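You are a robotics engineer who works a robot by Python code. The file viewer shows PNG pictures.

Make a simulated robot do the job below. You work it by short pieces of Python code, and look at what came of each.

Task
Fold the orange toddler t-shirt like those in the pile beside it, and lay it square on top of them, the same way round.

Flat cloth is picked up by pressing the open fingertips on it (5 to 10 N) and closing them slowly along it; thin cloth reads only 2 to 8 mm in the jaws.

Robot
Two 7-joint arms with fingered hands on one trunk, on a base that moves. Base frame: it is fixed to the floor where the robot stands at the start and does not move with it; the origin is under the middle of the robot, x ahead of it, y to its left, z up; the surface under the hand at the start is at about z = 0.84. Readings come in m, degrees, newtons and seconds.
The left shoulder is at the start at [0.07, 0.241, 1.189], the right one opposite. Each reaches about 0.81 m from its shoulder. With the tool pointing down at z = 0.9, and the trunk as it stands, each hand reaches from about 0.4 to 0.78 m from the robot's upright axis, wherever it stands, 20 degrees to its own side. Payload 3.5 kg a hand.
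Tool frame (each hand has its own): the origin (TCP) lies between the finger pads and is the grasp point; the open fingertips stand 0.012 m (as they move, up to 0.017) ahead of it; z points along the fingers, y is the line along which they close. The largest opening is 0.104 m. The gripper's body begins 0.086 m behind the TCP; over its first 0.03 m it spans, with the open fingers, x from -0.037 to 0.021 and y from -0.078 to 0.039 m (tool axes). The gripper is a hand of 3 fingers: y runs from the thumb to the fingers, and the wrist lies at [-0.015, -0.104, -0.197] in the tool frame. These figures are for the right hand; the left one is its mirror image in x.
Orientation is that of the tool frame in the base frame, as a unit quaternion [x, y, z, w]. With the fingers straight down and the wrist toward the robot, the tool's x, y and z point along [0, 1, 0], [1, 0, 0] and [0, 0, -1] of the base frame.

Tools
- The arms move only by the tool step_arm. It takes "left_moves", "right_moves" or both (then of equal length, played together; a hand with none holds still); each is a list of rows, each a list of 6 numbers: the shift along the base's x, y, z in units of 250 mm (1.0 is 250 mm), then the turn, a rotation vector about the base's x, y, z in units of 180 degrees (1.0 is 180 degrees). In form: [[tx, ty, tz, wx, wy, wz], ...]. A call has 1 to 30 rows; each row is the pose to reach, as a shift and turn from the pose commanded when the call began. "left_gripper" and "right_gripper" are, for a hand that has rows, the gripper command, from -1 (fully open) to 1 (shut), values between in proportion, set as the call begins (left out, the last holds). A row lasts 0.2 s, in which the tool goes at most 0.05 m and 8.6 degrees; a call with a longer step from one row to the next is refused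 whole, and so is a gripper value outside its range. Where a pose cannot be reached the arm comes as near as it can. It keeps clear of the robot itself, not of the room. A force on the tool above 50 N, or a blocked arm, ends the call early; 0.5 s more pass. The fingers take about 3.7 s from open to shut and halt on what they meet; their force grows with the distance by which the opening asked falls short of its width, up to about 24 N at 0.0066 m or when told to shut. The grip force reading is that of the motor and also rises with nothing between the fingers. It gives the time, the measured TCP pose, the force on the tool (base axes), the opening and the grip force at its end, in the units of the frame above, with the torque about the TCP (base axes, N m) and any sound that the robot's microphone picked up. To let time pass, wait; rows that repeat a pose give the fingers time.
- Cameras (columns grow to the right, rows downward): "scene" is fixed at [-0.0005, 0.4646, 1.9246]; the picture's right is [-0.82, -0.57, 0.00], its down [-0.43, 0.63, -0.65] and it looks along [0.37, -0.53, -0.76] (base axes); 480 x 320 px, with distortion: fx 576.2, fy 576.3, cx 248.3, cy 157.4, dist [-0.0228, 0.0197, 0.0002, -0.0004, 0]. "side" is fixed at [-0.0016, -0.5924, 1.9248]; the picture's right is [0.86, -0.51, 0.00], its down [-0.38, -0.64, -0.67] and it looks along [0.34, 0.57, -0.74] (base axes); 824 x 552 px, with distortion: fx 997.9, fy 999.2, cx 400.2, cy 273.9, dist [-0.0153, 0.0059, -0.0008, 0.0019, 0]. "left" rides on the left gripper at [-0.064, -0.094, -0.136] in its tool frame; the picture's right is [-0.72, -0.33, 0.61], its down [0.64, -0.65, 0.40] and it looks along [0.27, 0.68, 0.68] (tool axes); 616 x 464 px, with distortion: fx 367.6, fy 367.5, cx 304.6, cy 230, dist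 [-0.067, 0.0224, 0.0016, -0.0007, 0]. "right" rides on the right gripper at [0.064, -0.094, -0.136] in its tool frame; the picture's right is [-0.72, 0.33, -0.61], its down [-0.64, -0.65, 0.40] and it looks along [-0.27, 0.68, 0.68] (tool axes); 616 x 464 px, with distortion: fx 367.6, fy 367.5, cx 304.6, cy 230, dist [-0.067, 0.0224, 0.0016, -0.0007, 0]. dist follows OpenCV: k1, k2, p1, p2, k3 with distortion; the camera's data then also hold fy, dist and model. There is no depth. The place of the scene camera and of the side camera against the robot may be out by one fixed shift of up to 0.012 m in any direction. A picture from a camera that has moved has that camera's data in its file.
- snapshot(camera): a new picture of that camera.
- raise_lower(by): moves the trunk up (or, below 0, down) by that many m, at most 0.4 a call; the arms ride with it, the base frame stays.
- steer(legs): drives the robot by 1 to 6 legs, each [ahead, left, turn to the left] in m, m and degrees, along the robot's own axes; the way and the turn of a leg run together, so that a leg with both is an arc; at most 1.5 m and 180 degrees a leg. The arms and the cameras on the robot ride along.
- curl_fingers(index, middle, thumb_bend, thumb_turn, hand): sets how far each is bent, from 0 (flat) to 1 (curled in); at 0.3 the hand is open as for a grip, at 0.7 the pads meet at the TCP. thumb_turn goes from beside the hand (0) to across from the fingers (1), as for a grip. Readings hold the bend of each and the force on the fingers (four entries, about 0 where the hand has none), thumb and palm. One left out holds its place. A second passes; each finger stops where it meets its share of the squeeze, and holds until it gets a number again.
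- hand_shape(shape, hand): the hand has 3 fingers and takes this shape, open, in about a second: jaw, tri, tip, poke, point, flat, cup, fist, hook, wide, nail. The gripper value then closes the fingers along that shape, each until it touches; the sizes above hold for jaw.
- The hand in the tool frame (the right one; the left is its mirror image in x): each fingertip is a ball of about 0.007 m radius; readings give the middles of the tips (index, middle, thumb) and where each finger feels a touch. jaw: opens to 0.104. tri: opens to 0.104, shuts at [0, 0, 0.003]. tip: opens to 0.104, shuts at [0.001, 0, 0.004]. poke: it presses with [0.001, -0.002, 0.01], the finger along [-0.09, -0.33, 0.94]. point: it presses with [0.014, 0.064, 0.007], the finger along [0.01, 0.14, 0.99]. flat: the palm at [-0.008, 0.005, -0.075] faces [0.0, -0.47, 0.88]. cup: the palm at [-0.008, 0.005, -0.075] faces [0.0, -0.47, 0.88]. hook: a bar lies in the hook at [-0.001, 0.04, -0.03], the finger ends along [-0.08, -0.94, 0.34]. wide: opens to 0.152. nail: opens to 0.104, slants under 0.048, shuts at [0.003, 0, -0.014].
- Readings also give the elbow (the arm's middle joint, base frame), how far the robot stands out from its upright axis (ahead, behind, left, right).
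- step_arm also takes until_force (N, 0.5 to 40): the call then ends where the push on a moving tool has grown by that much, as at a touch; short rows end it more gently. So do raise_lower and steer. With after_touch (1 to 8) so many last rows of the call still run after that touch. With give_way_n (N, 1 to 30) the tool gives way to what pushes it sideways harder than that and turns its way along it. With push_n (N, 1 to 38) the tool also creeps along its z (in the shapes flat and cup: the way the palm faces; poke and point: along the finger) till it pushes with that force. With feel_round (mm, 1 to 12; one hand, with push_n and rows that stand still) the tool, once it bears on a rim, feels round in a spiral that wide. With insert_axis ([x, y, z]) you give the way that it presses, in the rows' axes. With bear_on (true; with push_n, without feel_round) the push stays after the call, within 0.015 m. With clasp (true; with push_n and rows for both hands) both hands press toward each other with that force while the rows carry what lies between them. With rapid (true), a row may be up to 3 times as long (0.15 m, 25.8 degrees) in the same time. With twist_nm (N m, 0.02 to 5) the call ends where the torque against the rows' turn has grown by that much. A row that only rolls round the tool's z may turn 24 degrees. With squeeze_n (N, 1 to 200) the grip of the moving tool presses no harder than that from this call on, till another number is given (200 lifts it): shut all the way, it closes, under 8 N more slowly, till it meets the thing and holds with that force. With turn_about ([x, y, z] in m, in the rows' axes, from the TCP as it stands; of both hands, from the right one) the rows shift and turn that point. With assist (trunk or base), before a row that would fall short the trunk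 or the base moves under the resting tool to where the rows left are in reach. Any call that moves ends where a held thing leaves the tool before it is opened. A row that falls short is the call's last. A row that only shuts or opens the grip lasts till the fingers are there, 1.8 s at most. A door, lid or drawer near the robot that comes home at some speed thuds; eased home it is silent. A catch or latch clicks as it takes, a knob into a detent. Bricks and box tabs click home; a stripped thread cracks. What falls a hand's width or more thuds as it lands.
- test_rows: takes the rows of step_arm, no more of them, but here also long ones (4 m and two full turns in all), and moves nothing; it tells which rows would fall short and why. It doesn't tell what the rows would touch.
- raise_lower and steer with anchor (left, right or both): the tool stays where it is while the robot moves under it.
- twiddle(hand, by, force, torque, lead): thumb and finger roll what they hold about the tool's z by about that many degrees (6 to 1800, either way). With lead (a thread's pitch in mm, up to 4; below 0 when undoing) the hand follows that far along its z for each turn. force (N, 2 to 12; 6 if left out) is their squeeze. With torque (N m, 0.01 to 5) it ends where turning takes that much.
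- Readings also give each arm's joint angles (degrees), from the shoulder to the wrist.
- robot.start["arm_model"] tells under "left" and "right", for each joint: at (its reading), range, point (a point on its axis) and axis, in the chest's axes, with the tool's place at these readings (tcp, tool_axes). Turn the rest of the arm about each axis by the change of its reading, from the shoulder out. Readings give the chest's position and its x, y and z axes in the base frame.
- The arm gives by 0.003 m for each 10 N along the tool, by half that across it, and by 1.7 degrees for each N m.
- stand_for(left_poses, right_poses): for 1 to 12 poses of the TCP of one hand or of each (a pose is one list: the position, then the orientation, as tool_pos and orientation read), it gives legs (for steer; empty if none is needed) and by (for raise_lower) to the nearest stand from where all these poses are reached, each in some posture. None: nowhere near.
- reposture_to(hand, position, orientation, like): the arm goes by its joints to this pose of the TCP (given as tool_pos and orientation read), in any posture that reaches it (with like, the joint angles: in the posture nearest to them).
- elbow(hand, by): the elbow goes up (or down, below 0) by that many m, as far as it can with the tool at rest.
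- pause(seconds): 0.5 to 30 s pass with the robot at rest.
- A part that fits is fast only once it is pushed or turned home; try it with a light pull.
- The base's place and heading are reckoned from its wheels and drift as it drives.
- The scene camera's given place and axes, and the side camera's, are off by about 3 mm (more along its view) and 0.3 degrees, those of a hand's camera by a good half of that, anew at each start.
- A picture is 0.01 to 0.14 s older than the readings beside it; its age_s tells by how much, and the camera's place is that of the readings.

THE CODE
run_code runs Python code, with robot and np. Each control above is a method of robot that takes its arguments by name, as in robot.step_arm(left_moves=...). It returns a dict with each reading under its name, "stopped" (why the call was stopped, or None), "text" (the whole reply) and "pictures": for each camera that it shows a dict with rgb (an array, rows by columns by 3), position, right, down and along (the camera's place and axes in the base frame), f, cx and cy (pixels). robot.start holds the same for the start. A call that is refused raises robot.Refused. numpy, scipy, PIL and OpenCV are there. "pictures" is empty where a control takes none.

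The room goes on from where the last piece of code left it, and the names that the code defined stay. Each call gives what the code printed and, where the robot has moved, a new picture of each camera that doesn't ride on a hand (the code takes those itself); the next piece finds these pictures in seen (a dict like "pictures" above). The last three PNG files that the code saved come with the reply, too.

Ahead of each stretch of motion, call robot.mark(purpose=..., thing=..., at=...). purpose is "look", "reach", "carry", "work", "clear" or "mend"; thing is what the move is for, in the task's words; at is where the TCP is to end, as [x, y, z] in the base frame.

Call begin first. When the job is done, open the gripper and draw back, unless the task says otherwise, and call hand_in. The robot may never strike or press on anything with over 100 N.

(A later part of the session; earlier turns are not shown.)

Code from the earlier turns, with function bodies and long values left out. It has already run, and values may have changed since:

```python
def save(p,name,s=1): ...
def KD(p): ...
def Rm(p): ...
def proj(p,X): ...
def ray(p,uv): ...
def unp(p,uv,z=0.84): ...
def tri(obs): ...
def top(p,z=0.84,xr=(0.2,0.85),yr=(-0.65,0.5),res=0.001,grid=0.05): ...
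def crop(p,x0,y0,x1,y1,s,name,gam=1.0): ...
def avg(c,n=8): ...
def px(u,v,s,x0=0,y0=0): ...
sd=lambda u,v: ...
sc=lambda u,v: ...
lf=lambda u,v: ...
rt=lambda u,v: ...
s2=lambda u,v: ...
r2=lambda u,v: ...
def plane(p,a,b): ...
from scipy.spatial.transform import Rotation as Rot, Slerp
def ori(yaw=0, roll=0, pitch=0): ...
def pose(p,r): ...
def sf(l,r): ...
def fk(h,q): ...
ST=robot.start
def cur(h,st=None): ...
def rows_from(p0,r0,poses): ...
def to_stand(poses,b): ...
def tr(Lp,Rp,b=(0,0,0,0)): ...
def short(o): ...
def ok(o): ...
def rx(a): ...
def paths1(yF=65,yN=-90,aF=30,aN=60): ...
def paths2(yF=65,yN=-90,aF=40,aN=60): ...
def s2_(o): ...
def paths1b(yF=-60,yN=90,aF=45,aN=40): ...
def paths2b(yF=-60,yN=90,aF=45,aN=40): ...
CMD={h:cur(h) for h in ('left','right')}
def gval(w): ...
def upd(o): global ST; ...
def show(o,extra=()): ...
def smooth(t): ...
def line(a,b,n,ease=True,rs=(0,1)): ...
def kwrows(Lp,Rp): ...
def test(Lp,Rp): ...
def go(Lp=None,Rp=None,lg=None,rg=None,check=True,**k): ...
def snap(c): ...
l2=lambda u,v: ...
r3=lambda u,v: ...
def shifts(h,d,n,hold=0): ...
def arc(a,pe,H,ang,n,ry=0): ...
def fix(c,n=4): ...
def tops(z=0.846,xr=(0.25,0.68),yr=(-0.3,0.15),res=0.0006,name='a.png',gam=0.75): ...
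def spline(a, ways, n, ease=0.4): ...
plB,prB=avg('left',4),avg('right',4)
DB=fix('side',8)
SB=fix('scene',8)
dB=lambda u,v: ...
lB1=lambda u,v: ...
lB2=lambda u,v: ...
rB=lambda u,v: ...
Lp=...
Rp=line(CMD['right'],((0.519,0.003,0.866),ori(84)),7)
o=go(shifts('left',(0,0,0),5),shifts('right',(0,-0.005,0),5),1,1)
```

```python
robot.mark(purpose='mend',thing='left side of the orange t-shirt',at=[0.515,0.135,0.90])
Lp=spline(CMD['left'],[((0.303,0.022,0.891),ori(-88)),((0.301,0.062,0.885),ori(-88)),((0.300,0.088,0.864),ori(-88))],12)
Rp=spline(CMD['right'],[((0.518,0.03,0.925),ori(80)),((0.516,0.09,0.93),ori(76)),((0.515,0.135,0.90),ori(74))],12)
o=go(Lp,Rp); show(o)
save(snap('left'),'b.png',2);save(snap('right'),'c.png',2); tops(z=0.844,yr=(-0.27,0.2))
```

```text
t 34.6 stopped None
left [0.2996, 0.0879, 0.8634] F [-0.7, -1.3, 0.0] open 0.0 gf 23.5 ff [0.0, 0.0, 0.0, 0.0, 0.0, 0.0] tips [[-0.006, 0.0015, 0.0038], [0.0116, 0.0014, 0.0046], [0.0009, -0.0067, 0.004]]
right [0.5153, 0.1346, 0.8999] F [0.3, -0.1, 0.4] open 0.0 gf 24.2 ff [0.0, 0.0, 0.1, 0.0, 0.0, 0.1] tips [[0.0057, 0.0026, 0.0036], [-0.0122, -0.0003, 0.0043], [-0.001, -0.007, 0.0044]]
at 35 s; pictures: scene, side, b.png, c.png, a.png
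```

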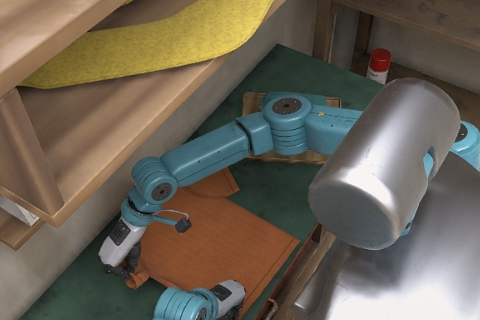

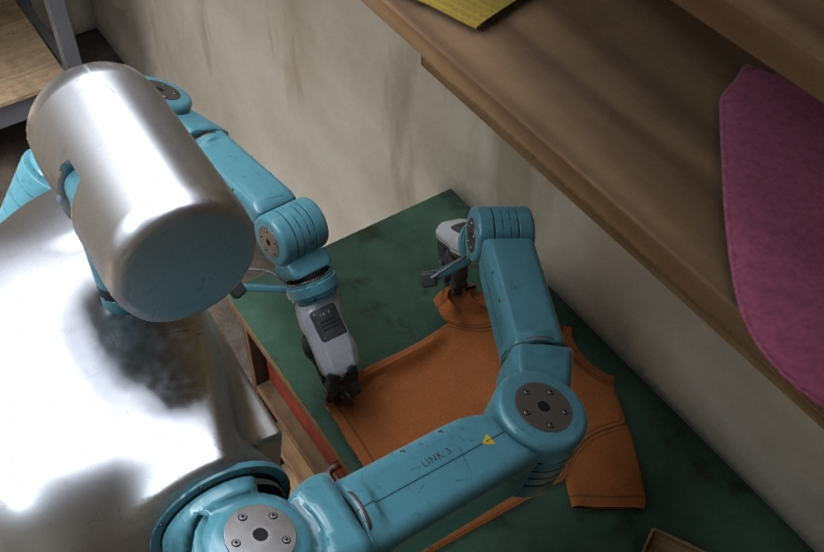

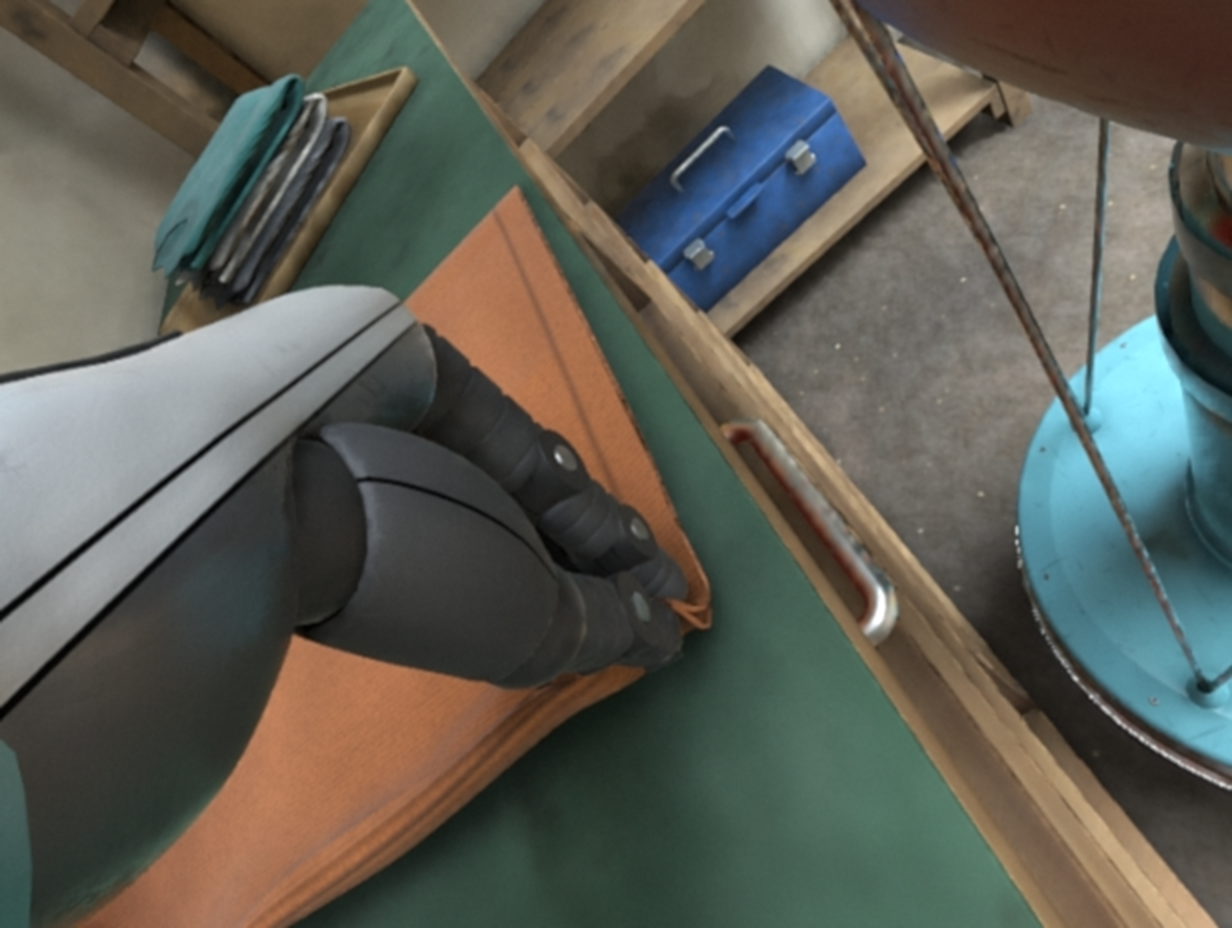

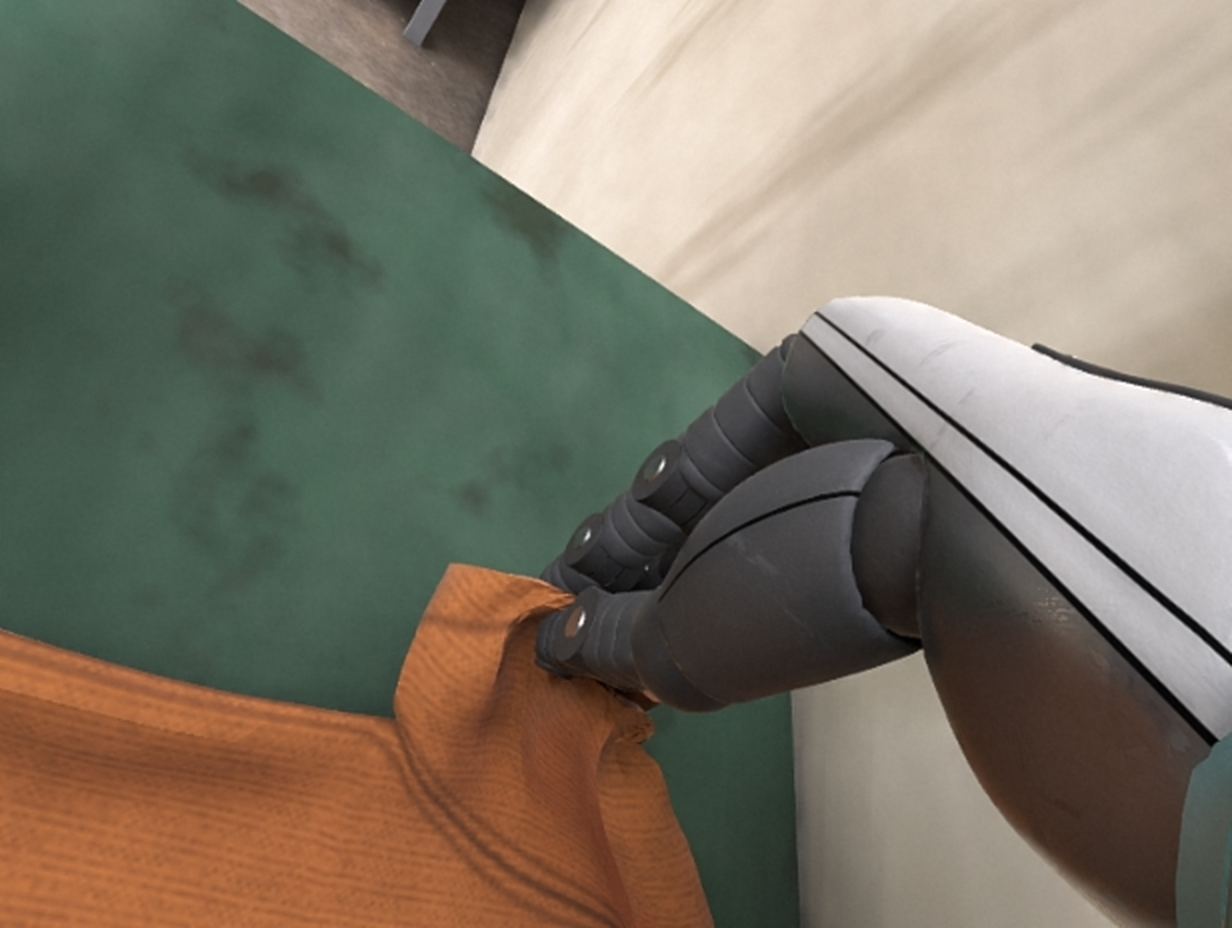

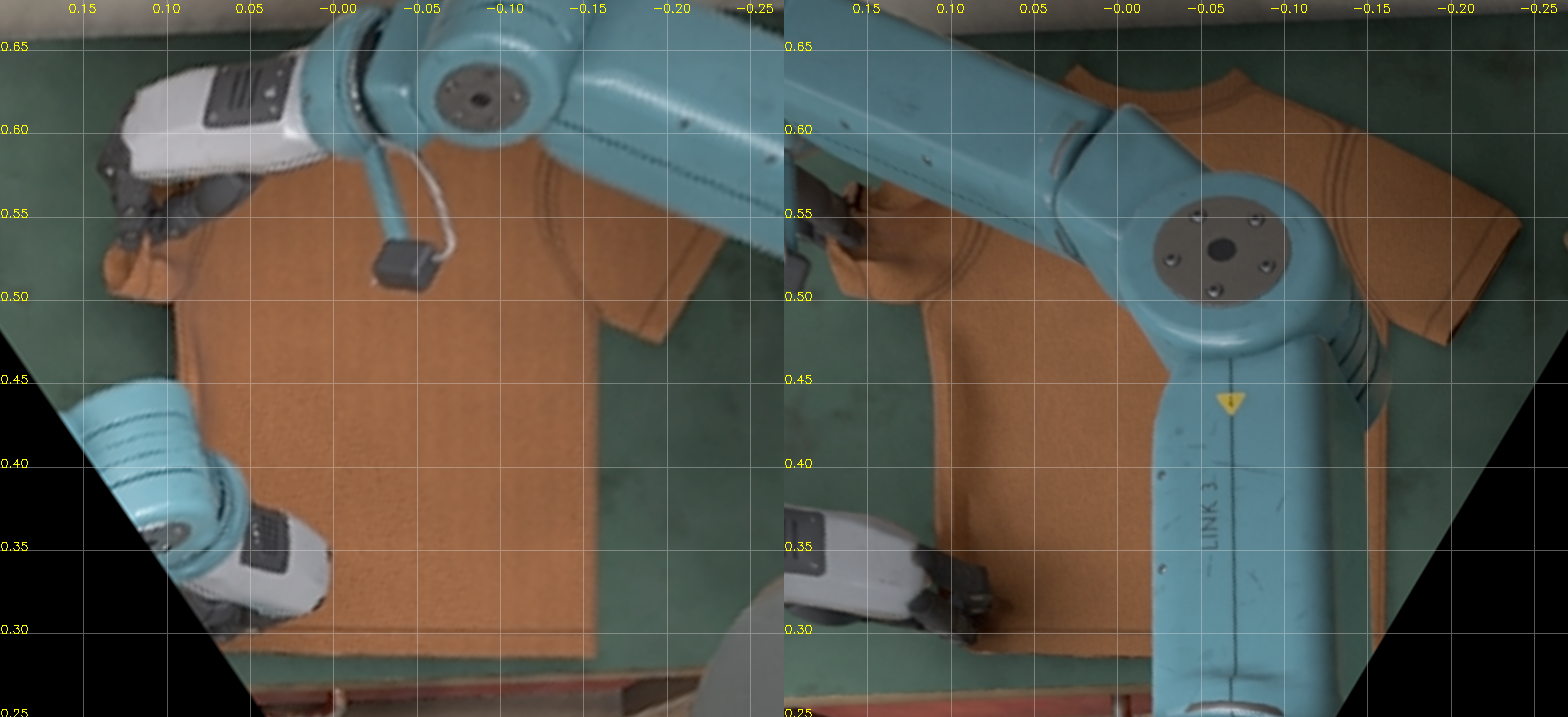

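```python
robot.mark(purpose='work',thing='left side of the orange t-shirt',at=[0.515,-0.044,0.864])
rl=ori(-89); rr=ori(78)
Lp=spline(CMD['left'],[((0.300,0.068,0.879),rx(10)*rl),((0.300,0.046,0.886),rx(20)*rl),((0.300,0.026,0.876),rx(30)*rl),((0.300,0.008,0.864),rx(40)*rl)],13)
Rp=spline(CMD['right'],[((0.515,0.10,0.922),rx(7)*rr),((0.515,0.052,0.933),rx(17)*rr),((0.515,0.0,0.898),rx(28)*rr),((0.515,-0.044,0.864),rx(35)*rr)],13)
o=go(Lp,Rp); show(o)
save(snap('left'),'b.png',2);save(snap('right'),'c.png',2); tops(z=0.846,yr=(-0.27,0.2))
```

```text
t 37.8 stopped None
left [0.2992, 0.0075, 0.8641] F [1.8, 0.5, 2.1] open 0.0 gf 23.7 ff [0.0, 0.0, 0.1, 0.0, 0.0, 0.1] tips [[-0.007, 0.0025, 0.0042], [0.0117, 0.0023, 0.0053], [0.0012, -0.0049, 0.0039]]
right [0.5153, -0.0449, 0.8642] F [0.3, 1.1, 1.5] open 0.0 gf 23.5 ff [0.0, 0.0, 0.0, 0.0, 0.0, 0.1] tips [[0.0057, 0.0026, 0.0036], [-0.0122, -0.0003, 0.0043], [-0.001, -0.007, 0.0044]]
at 38 s; pictures: scene, side, b.png, c.png, a.png
```

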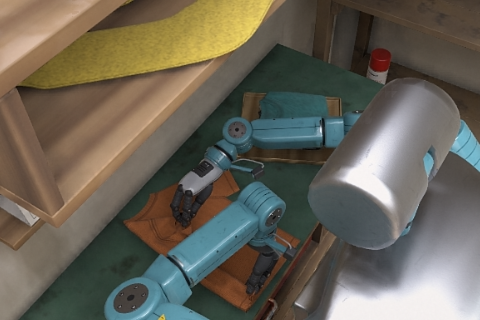

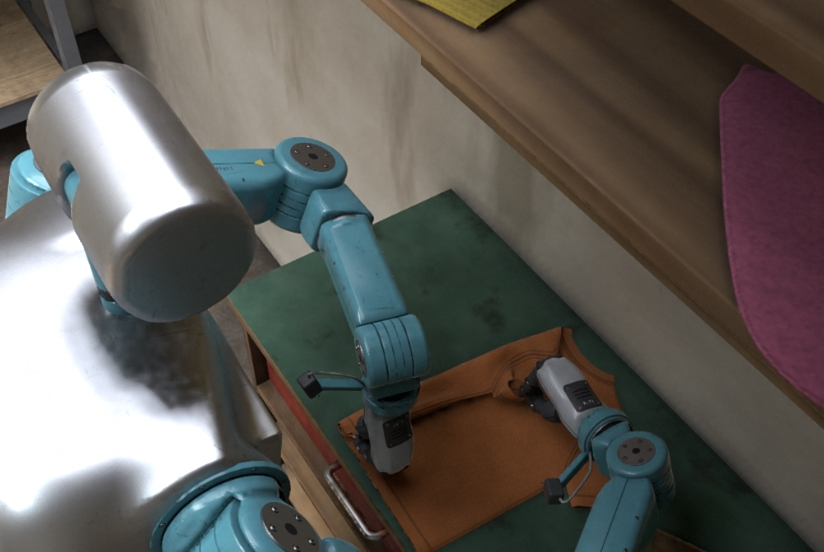

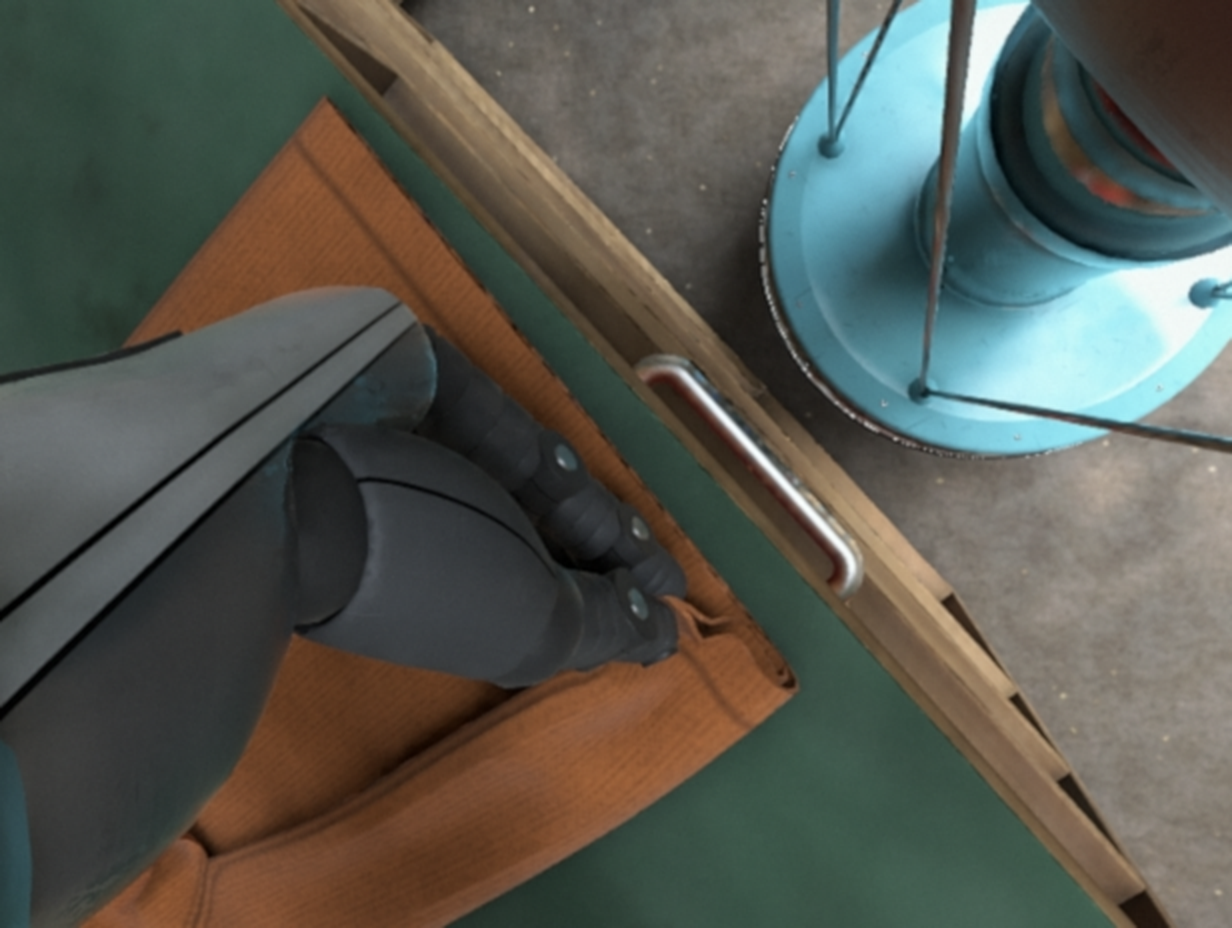

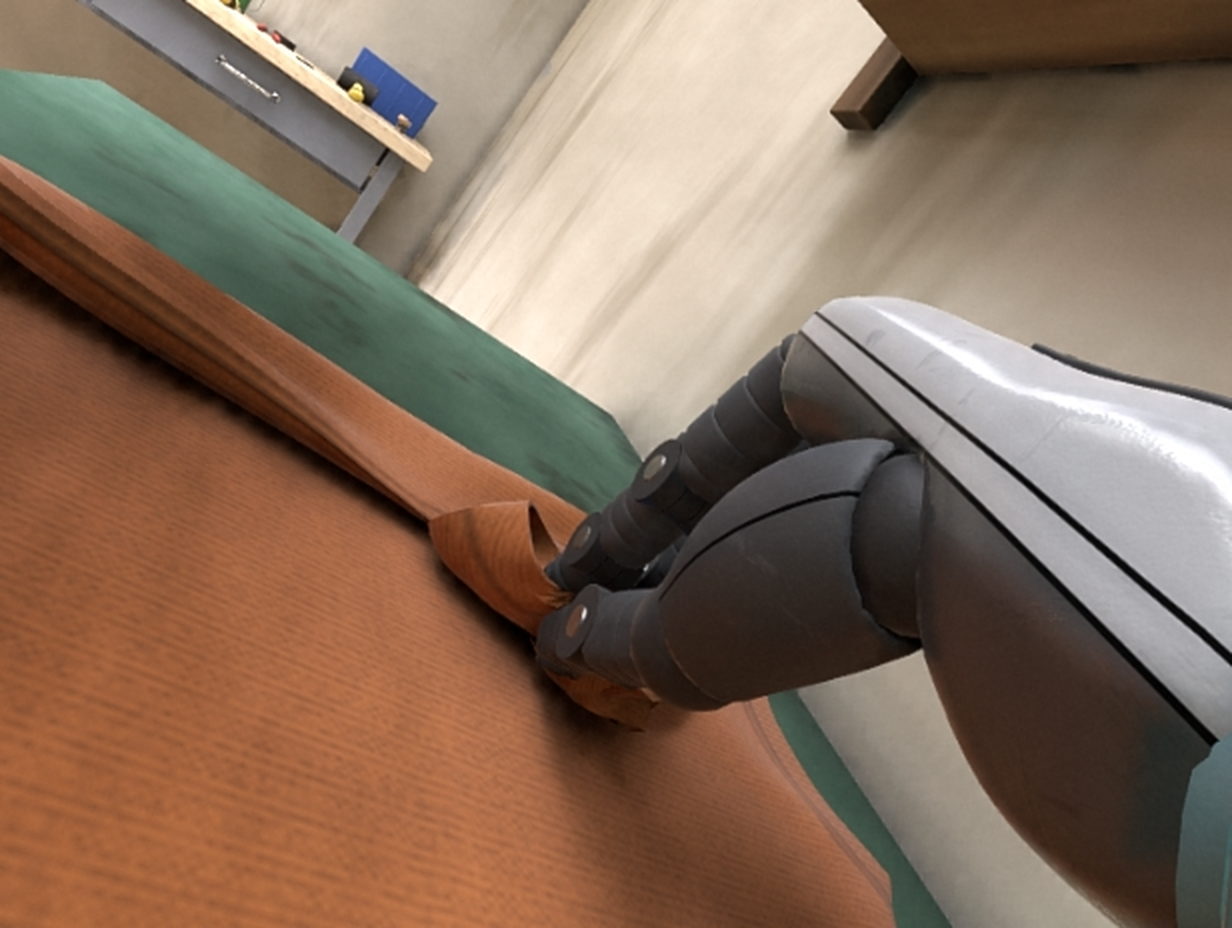

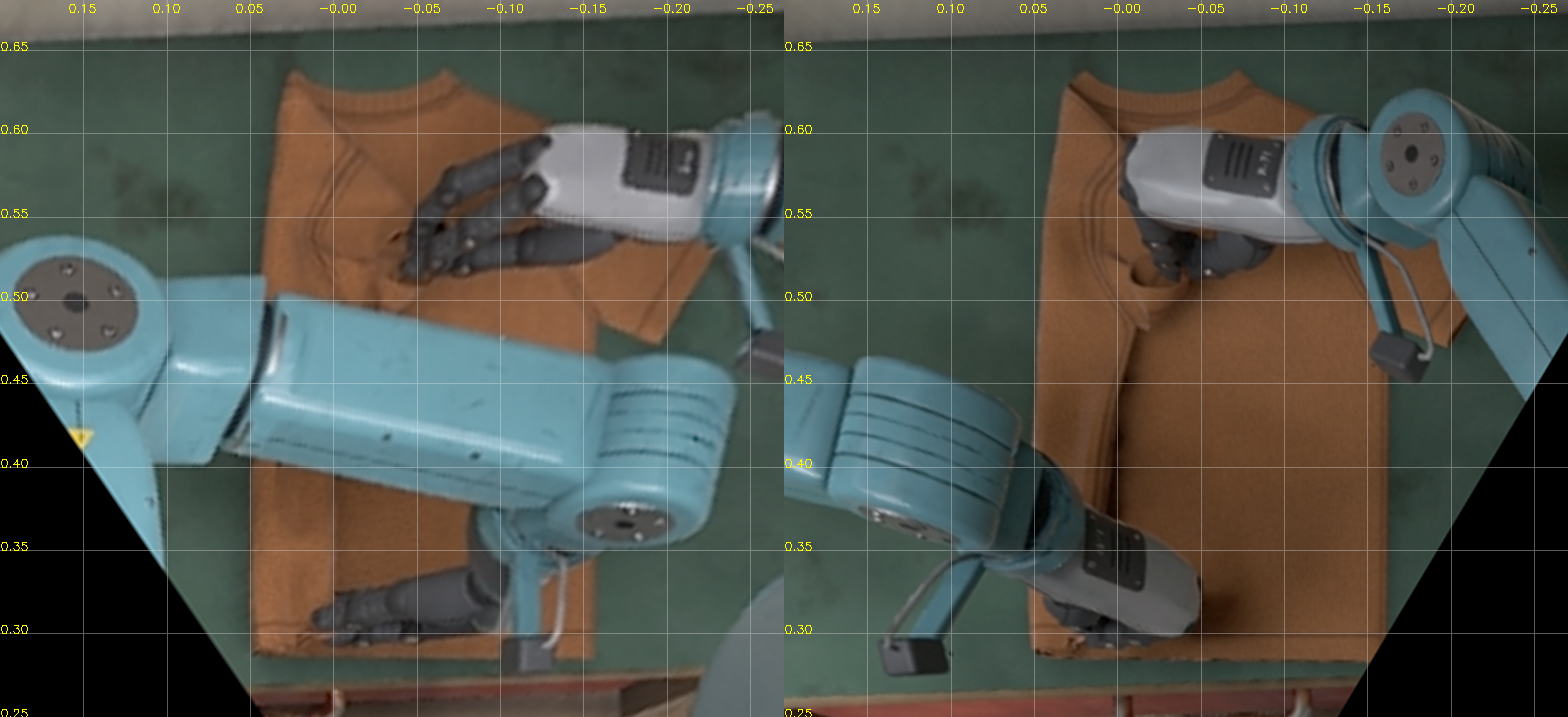

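```python
robot.mark(purpose='clear',thing='left side of the orange t-shirt',at=[0.517,-0.085,0.885])
# open while easing on; the lower tips stay off the table
Lp=line(CMD['left'],((0.300,0.003,0.868),rx(36)*rl),4,ease=False); Rp=line(CMD['right'],((0.517,-0.044,0.868),rx(33)*rr),4,ease=False)
Lp+=spline(Lp[-1],[((0.300,-0.020,0.866),rx(24)*rl),((0.301,-0.040,0.872),rx(14)*rl),((0.305,-0.035,0.897),rx(6)*rl),((0.315,0.0,0.905),rl)],12)
Rp+=spline(Rp[-1],[((0.517,-0.070,0.866),rx(24)*rr),((0.520,-0.092,0.872),rx(14)*rr),((0.535,-0.075,0.905),rx(6)*ori(72)),((0.575,-0.02,0.915),ori(62))],12)
o=go(Lp,Rp,gval(0.020),gval(0.020)); show(o)
plC,prC=avg('left',4),avg('right',4)
save(plC,'b.png',2);save(prC,'c.png',2); tops(z=0.846,yr=(-0.27,0.2))
```

```text
t 41.5 stopped None
left [0.3146, -0.0003, 0.9051] F [-0.1, -0.2, -0.4] open 0.0215 gf 0.2 ff [0.0, 0.0, 0.1, 0.1, 0.1, 0.0] tips [[-0.0061, 0.0162, 0.0038], [0.0112, 0.0182, 0.004], [-0.0006, -0.0186, 0.003]]
right [0.5752, -0.0208, 0.9153] F [-0.8, -0.5, 0.1] open 0.0208 gf 0.0 ff [0.0, 0.0, 0.1, 0.0, 0.1, 0.0] tips [[0.0064, 0.0167, 0.0038], [-0.0109, 0.0185, 0.0042], [0.0003, -0.0178, 0.003]]
at 41 s; pictures: scene, side, b.png, c.png, a.png
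```

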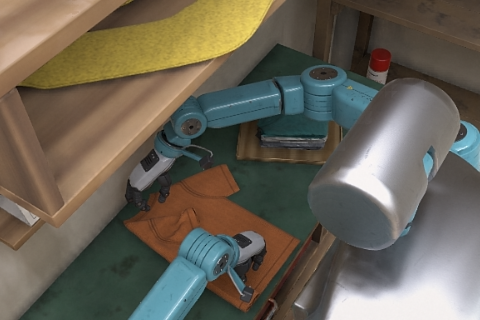

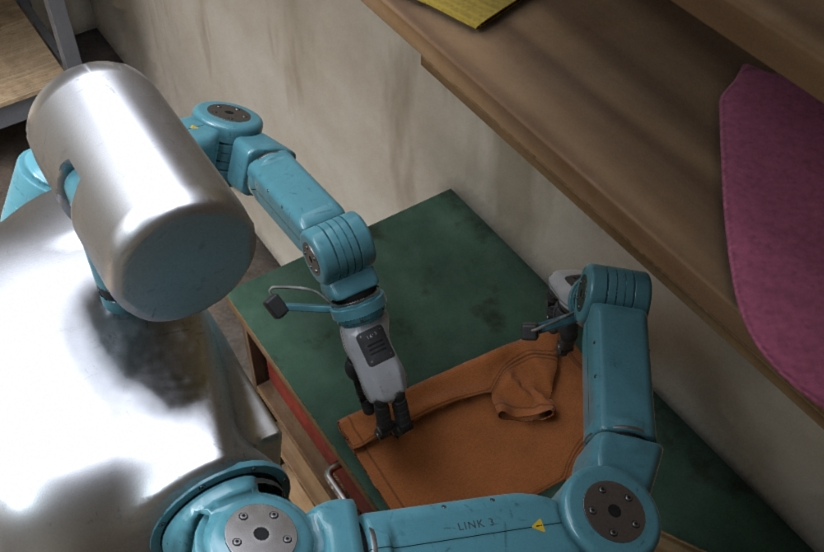

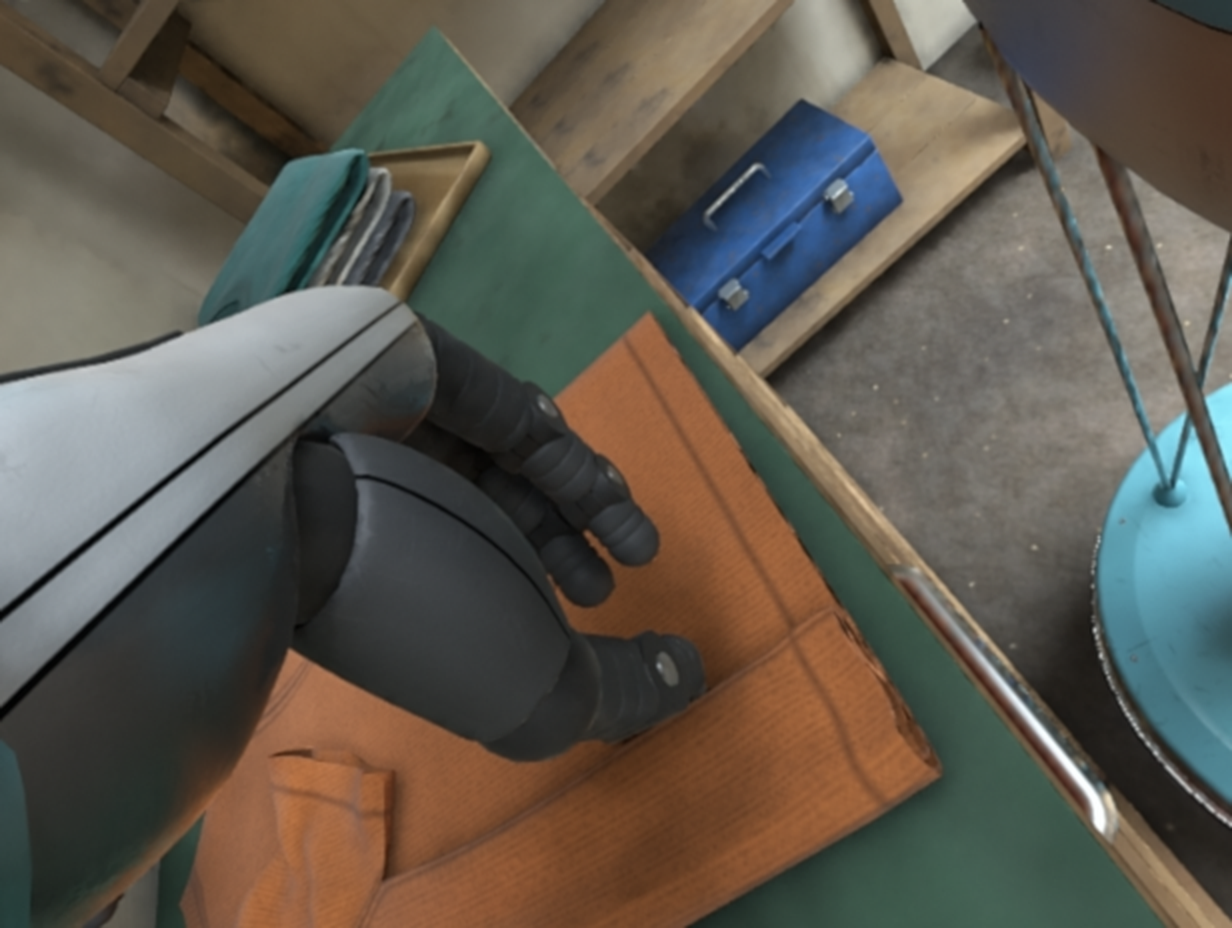

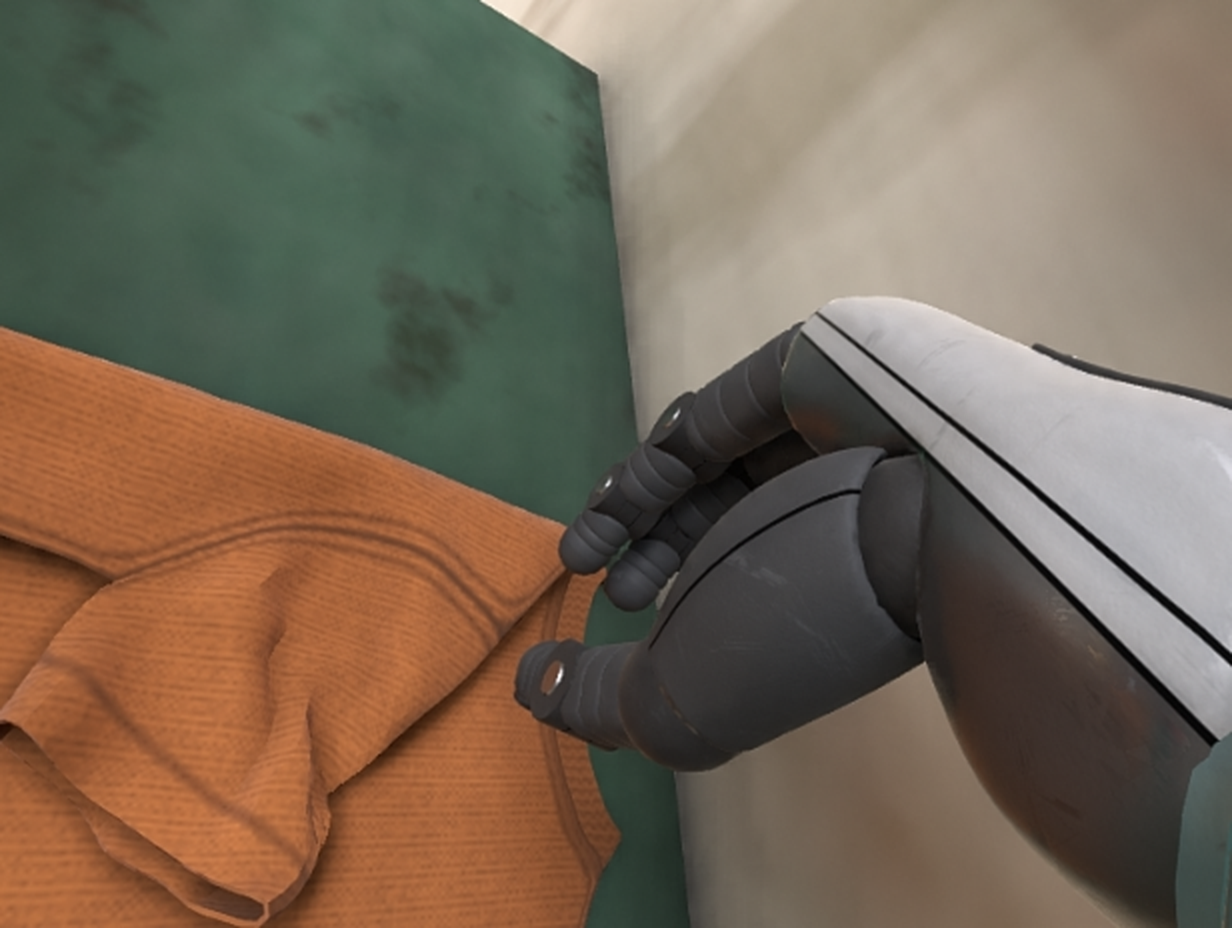

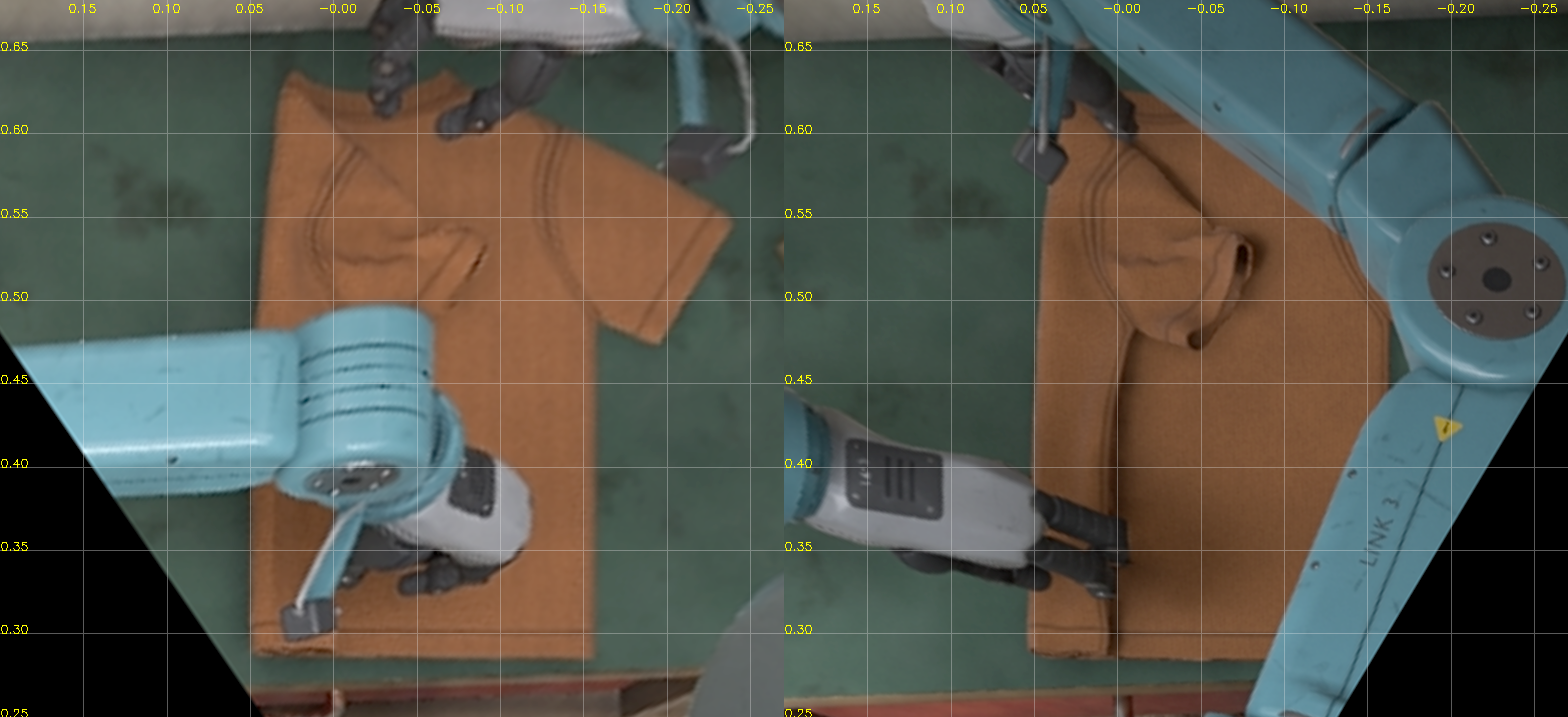

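```python
SC,DC=fix('scene',8),fix('side',8)
print('post foot',unp(plC,[px(1068,148,2)],0))
for z in (0.08,0.12,0.16):
    print('bottom board',z,unp(plC,[px(750,372,2),px(1020,135,2),px(887,60,2)],z).round(3).tolist())
def onplane(p,uv,y):
    d=ray(p,uv); t=(y-p['position'][1])/d[:,1]; return p['position']+d*t[:,None]
for y in (-0.76,-0.80):
    print(y,'mid board',onplane(plC,[px(585,195,2),px(780,3,2)],y).round(3).tolist())
    print(y,'top board (scene)',onplane(SC,[(335,8),(478,50)],y).round(3).tolist(),'post',onplane(SC,[(318,55),(322,5)],y).round(3).tolist())
    print(y,'post (left cam)',onplane(plC,[px(265,200,2),px(10,50,2)],y).round(3).tolist())
crop(SC,250,0,480,170,6,'a.png',0.6)
crop(plC,0,0,300,170,5,'b.png',0.7)
crop(DC,325,310,595,520,5,'c.png',0.65)
```

```text
post foot [[-0.2967 -0.7915  0.    ]]
bottom board 0.08 [[0.327, -0.8, 0.08], [-0.239, -0.809, 0.08], [-0.251, -1.191, 0.08]]
bottom board 0.12 [[0.324, -0.762, 0.12], [-0.219, -0.771, 0.12], [-0.23, -1.137, 0.12]]
bottom board 0.16 [[0.32, -0.725, 0.16], [-0.198, -0.733, 0.16], [-0.209, -1.084, 0.16]]
-0.76 mid board [[0.313, -0.76, 0.57], [-0.002, -0.76, 0.568]]
-0.76 top board (scene) [[0.55, -0.76, 0.989], [0.16, -0.76, 1.024]] post [[0.584, -0.76, 0.809], [0.59, -0.76, 0.982]]
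-0.76 post (left cam) [[0.563, -0.76, 0.847], [0.583, -0.76, 1.09]]
-0.8 mid board [[0.316, -0.8, 0.547], [-0.014, -0.8, 0.546]]
-0.8 top board (scene) [[0.568, -0.8, 0.958], [0.165, -0.8, 0.995]] post [[0.604, -0.8, 0.773], [0.609, -0.8, 0.952]]
-0.8 post (left cam) [[0.577, -0.8, 0.838], [0.598, -0.8, 1.092]]
at 41 s; pictures: a.png, b.png, c.png
```

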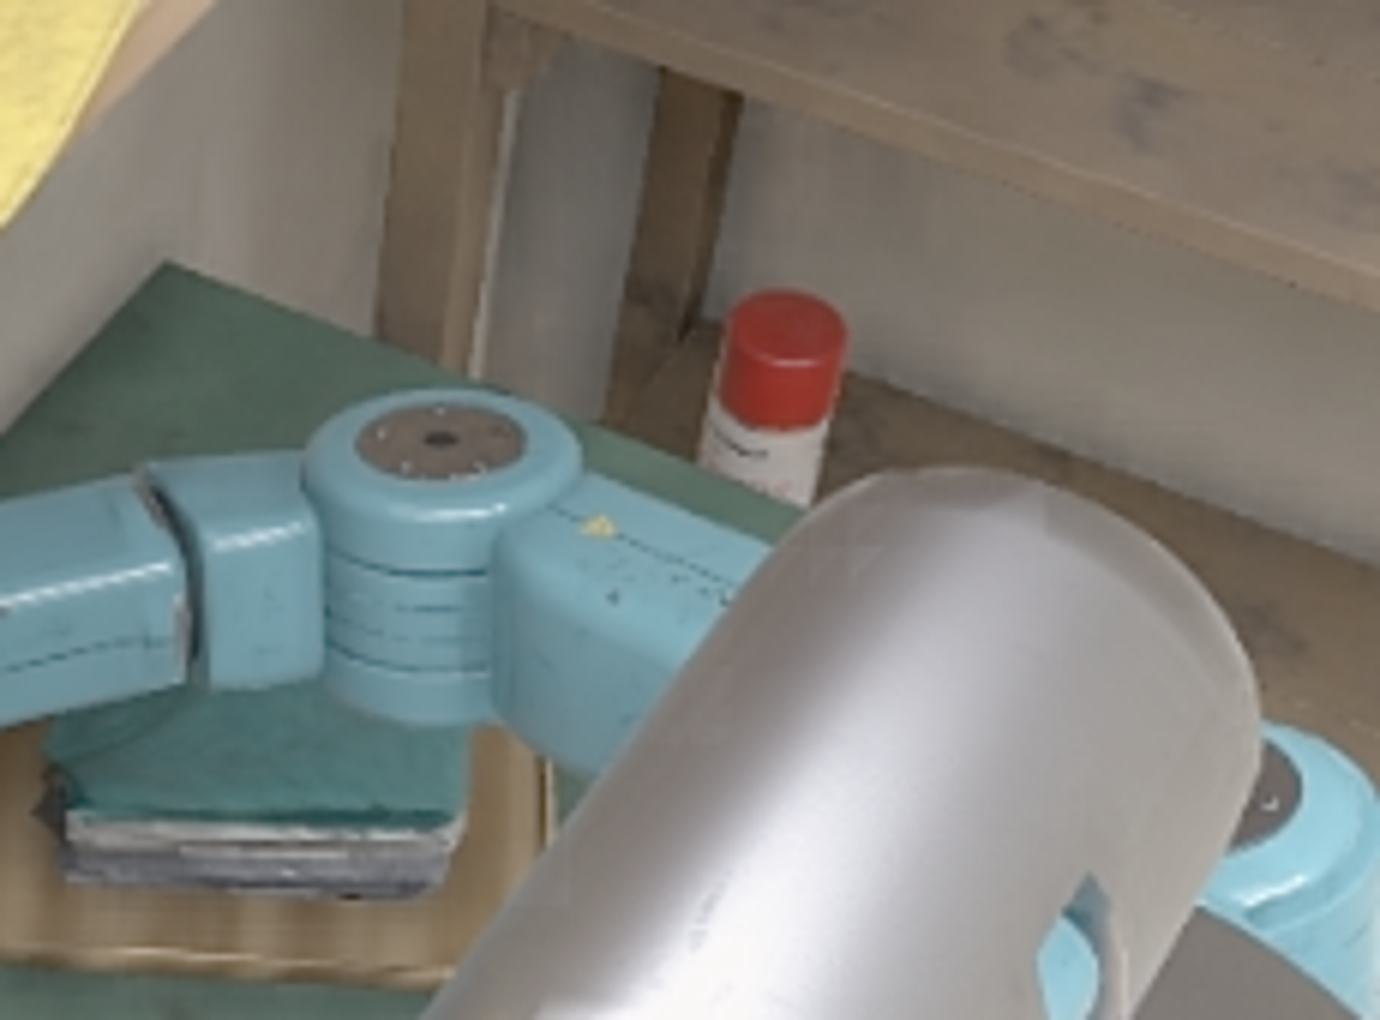

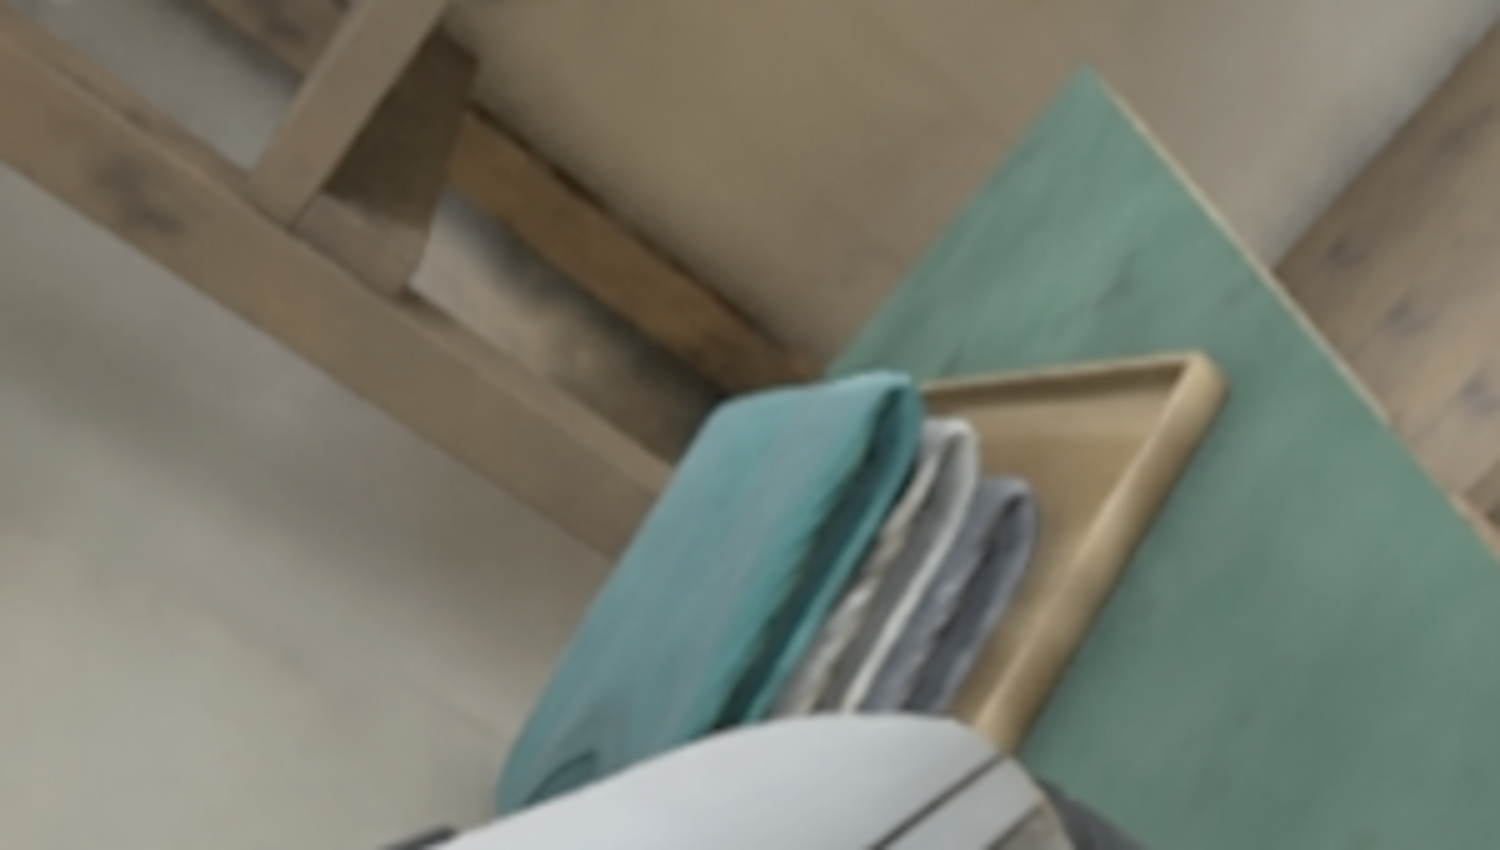

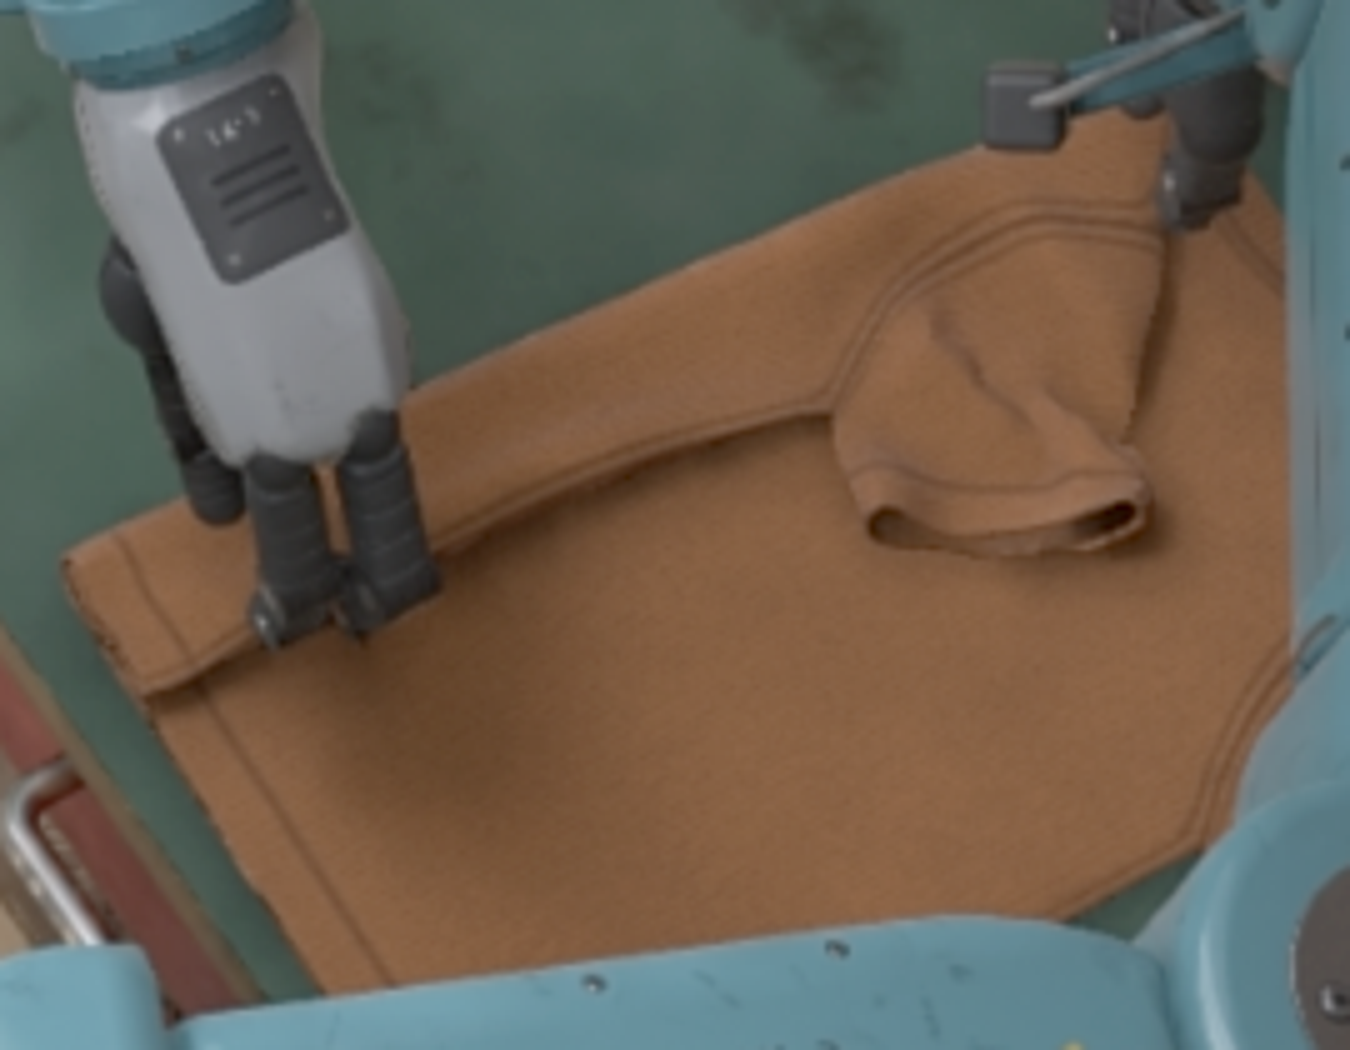

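```python
a=top(plC,0.847,(0.27,0.47),(-0.08,0.08),0.00025,0.02); b=top(prC,0.847,(0.46,0.66),(-0.08,0.08),0.00025,0.02)
save(np.hstack([a,b]),'a.png')
def ry(a): return Rot.from_euler('y',-a,degrees=True)   # fingers forward
def links(h,q,st=None):
    st=st or ST
    C=np.array(st['chest axes']).T; c=np.array(st['chest position'])
    x,Rt,pts,ax=fk(h,q); return (C@pts.T).T+c
print(links('right',ST['right_joint angles'])[[1,3,5]])
for yend in (-0.15,-0.19):
  for aN in (20,35):
    N=[((0.315,0.039,0.856),ori(-90)),((0.315,0.025,0.975),rx(5)*ori(-90)),((0.315,-0.08,0.92),rx(aN/2)*ori(-90)),((0.315,yend,0.866),rx(aN)*ori(-90)),((0.315,yend-0.04,0.87),rx(aN-15)*ori(-90))]
    F=[((0.592,0.0255,0.856),ori(70)),((0.592,0.015,0.975),ry(28)*rx(8)*ori(70)),((0.592,-0.08,0.92),ry(14)*rx(20)*ori(70)),((0.592,yend,0.866),rx(30)*ori(70)),((0.592,yend-0.04,0.87),rx(15)*ori(70))]
    for b in [(0,0,0,0),(0,-0.05,0,0),(0,-0.08,0,0)]:
        print(yend,aN,b,s2_(tr(N,F,b)))
```

```text
[[ 0.0696 -0.2406  1.19  ]
 [ 0.3507 -0.3259  1.1157]
 [ 0.5404 -0.1201  1.1124]]
-0.15 20 (0, 0, 0, 0) ['l:ok', 'r:ok']
-0.15 20 (0, -0.05, 0, 0) ['l:ok', 'r:ok']
-0.15 20 (0, -0.08, 0, 0) ['l:ok', 'r:ok']
-0.15 35 (0, 0, 0, 0) ['l:ok', 'r:ok']
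-0.15 35 (0, -0.05, 0, 0) ['l:ok', 'r:ok']
-0.15 35 (0, -0.08, 0, 0) ['l:ok', 'r:ok']
-0.19 20 (0, 0, 0, 0) ['l:ok', 'r:ok']
-0.19 20 (0, -0.05, 0, 0) ['l:ok', 'r:ok']
-0.19 20 (0, -0.08, 0, 0) ['l:ok', 'r:ok']
-0.19 35 (0, 0, 0, 0) ['l:row 4, 5 (row 4: joint 2 at its end; short by 0.022 m and 3.0 degrees; no', 'r:ok']
-0.19 35 (0, -0.05, 0, 0) ['l:ok', 'r:ok']
-0.19 35 (0, -0.08, 0, 0) ['l:ok', 'r:ok']
at 41 s; pictures: scene, side, a.png
```

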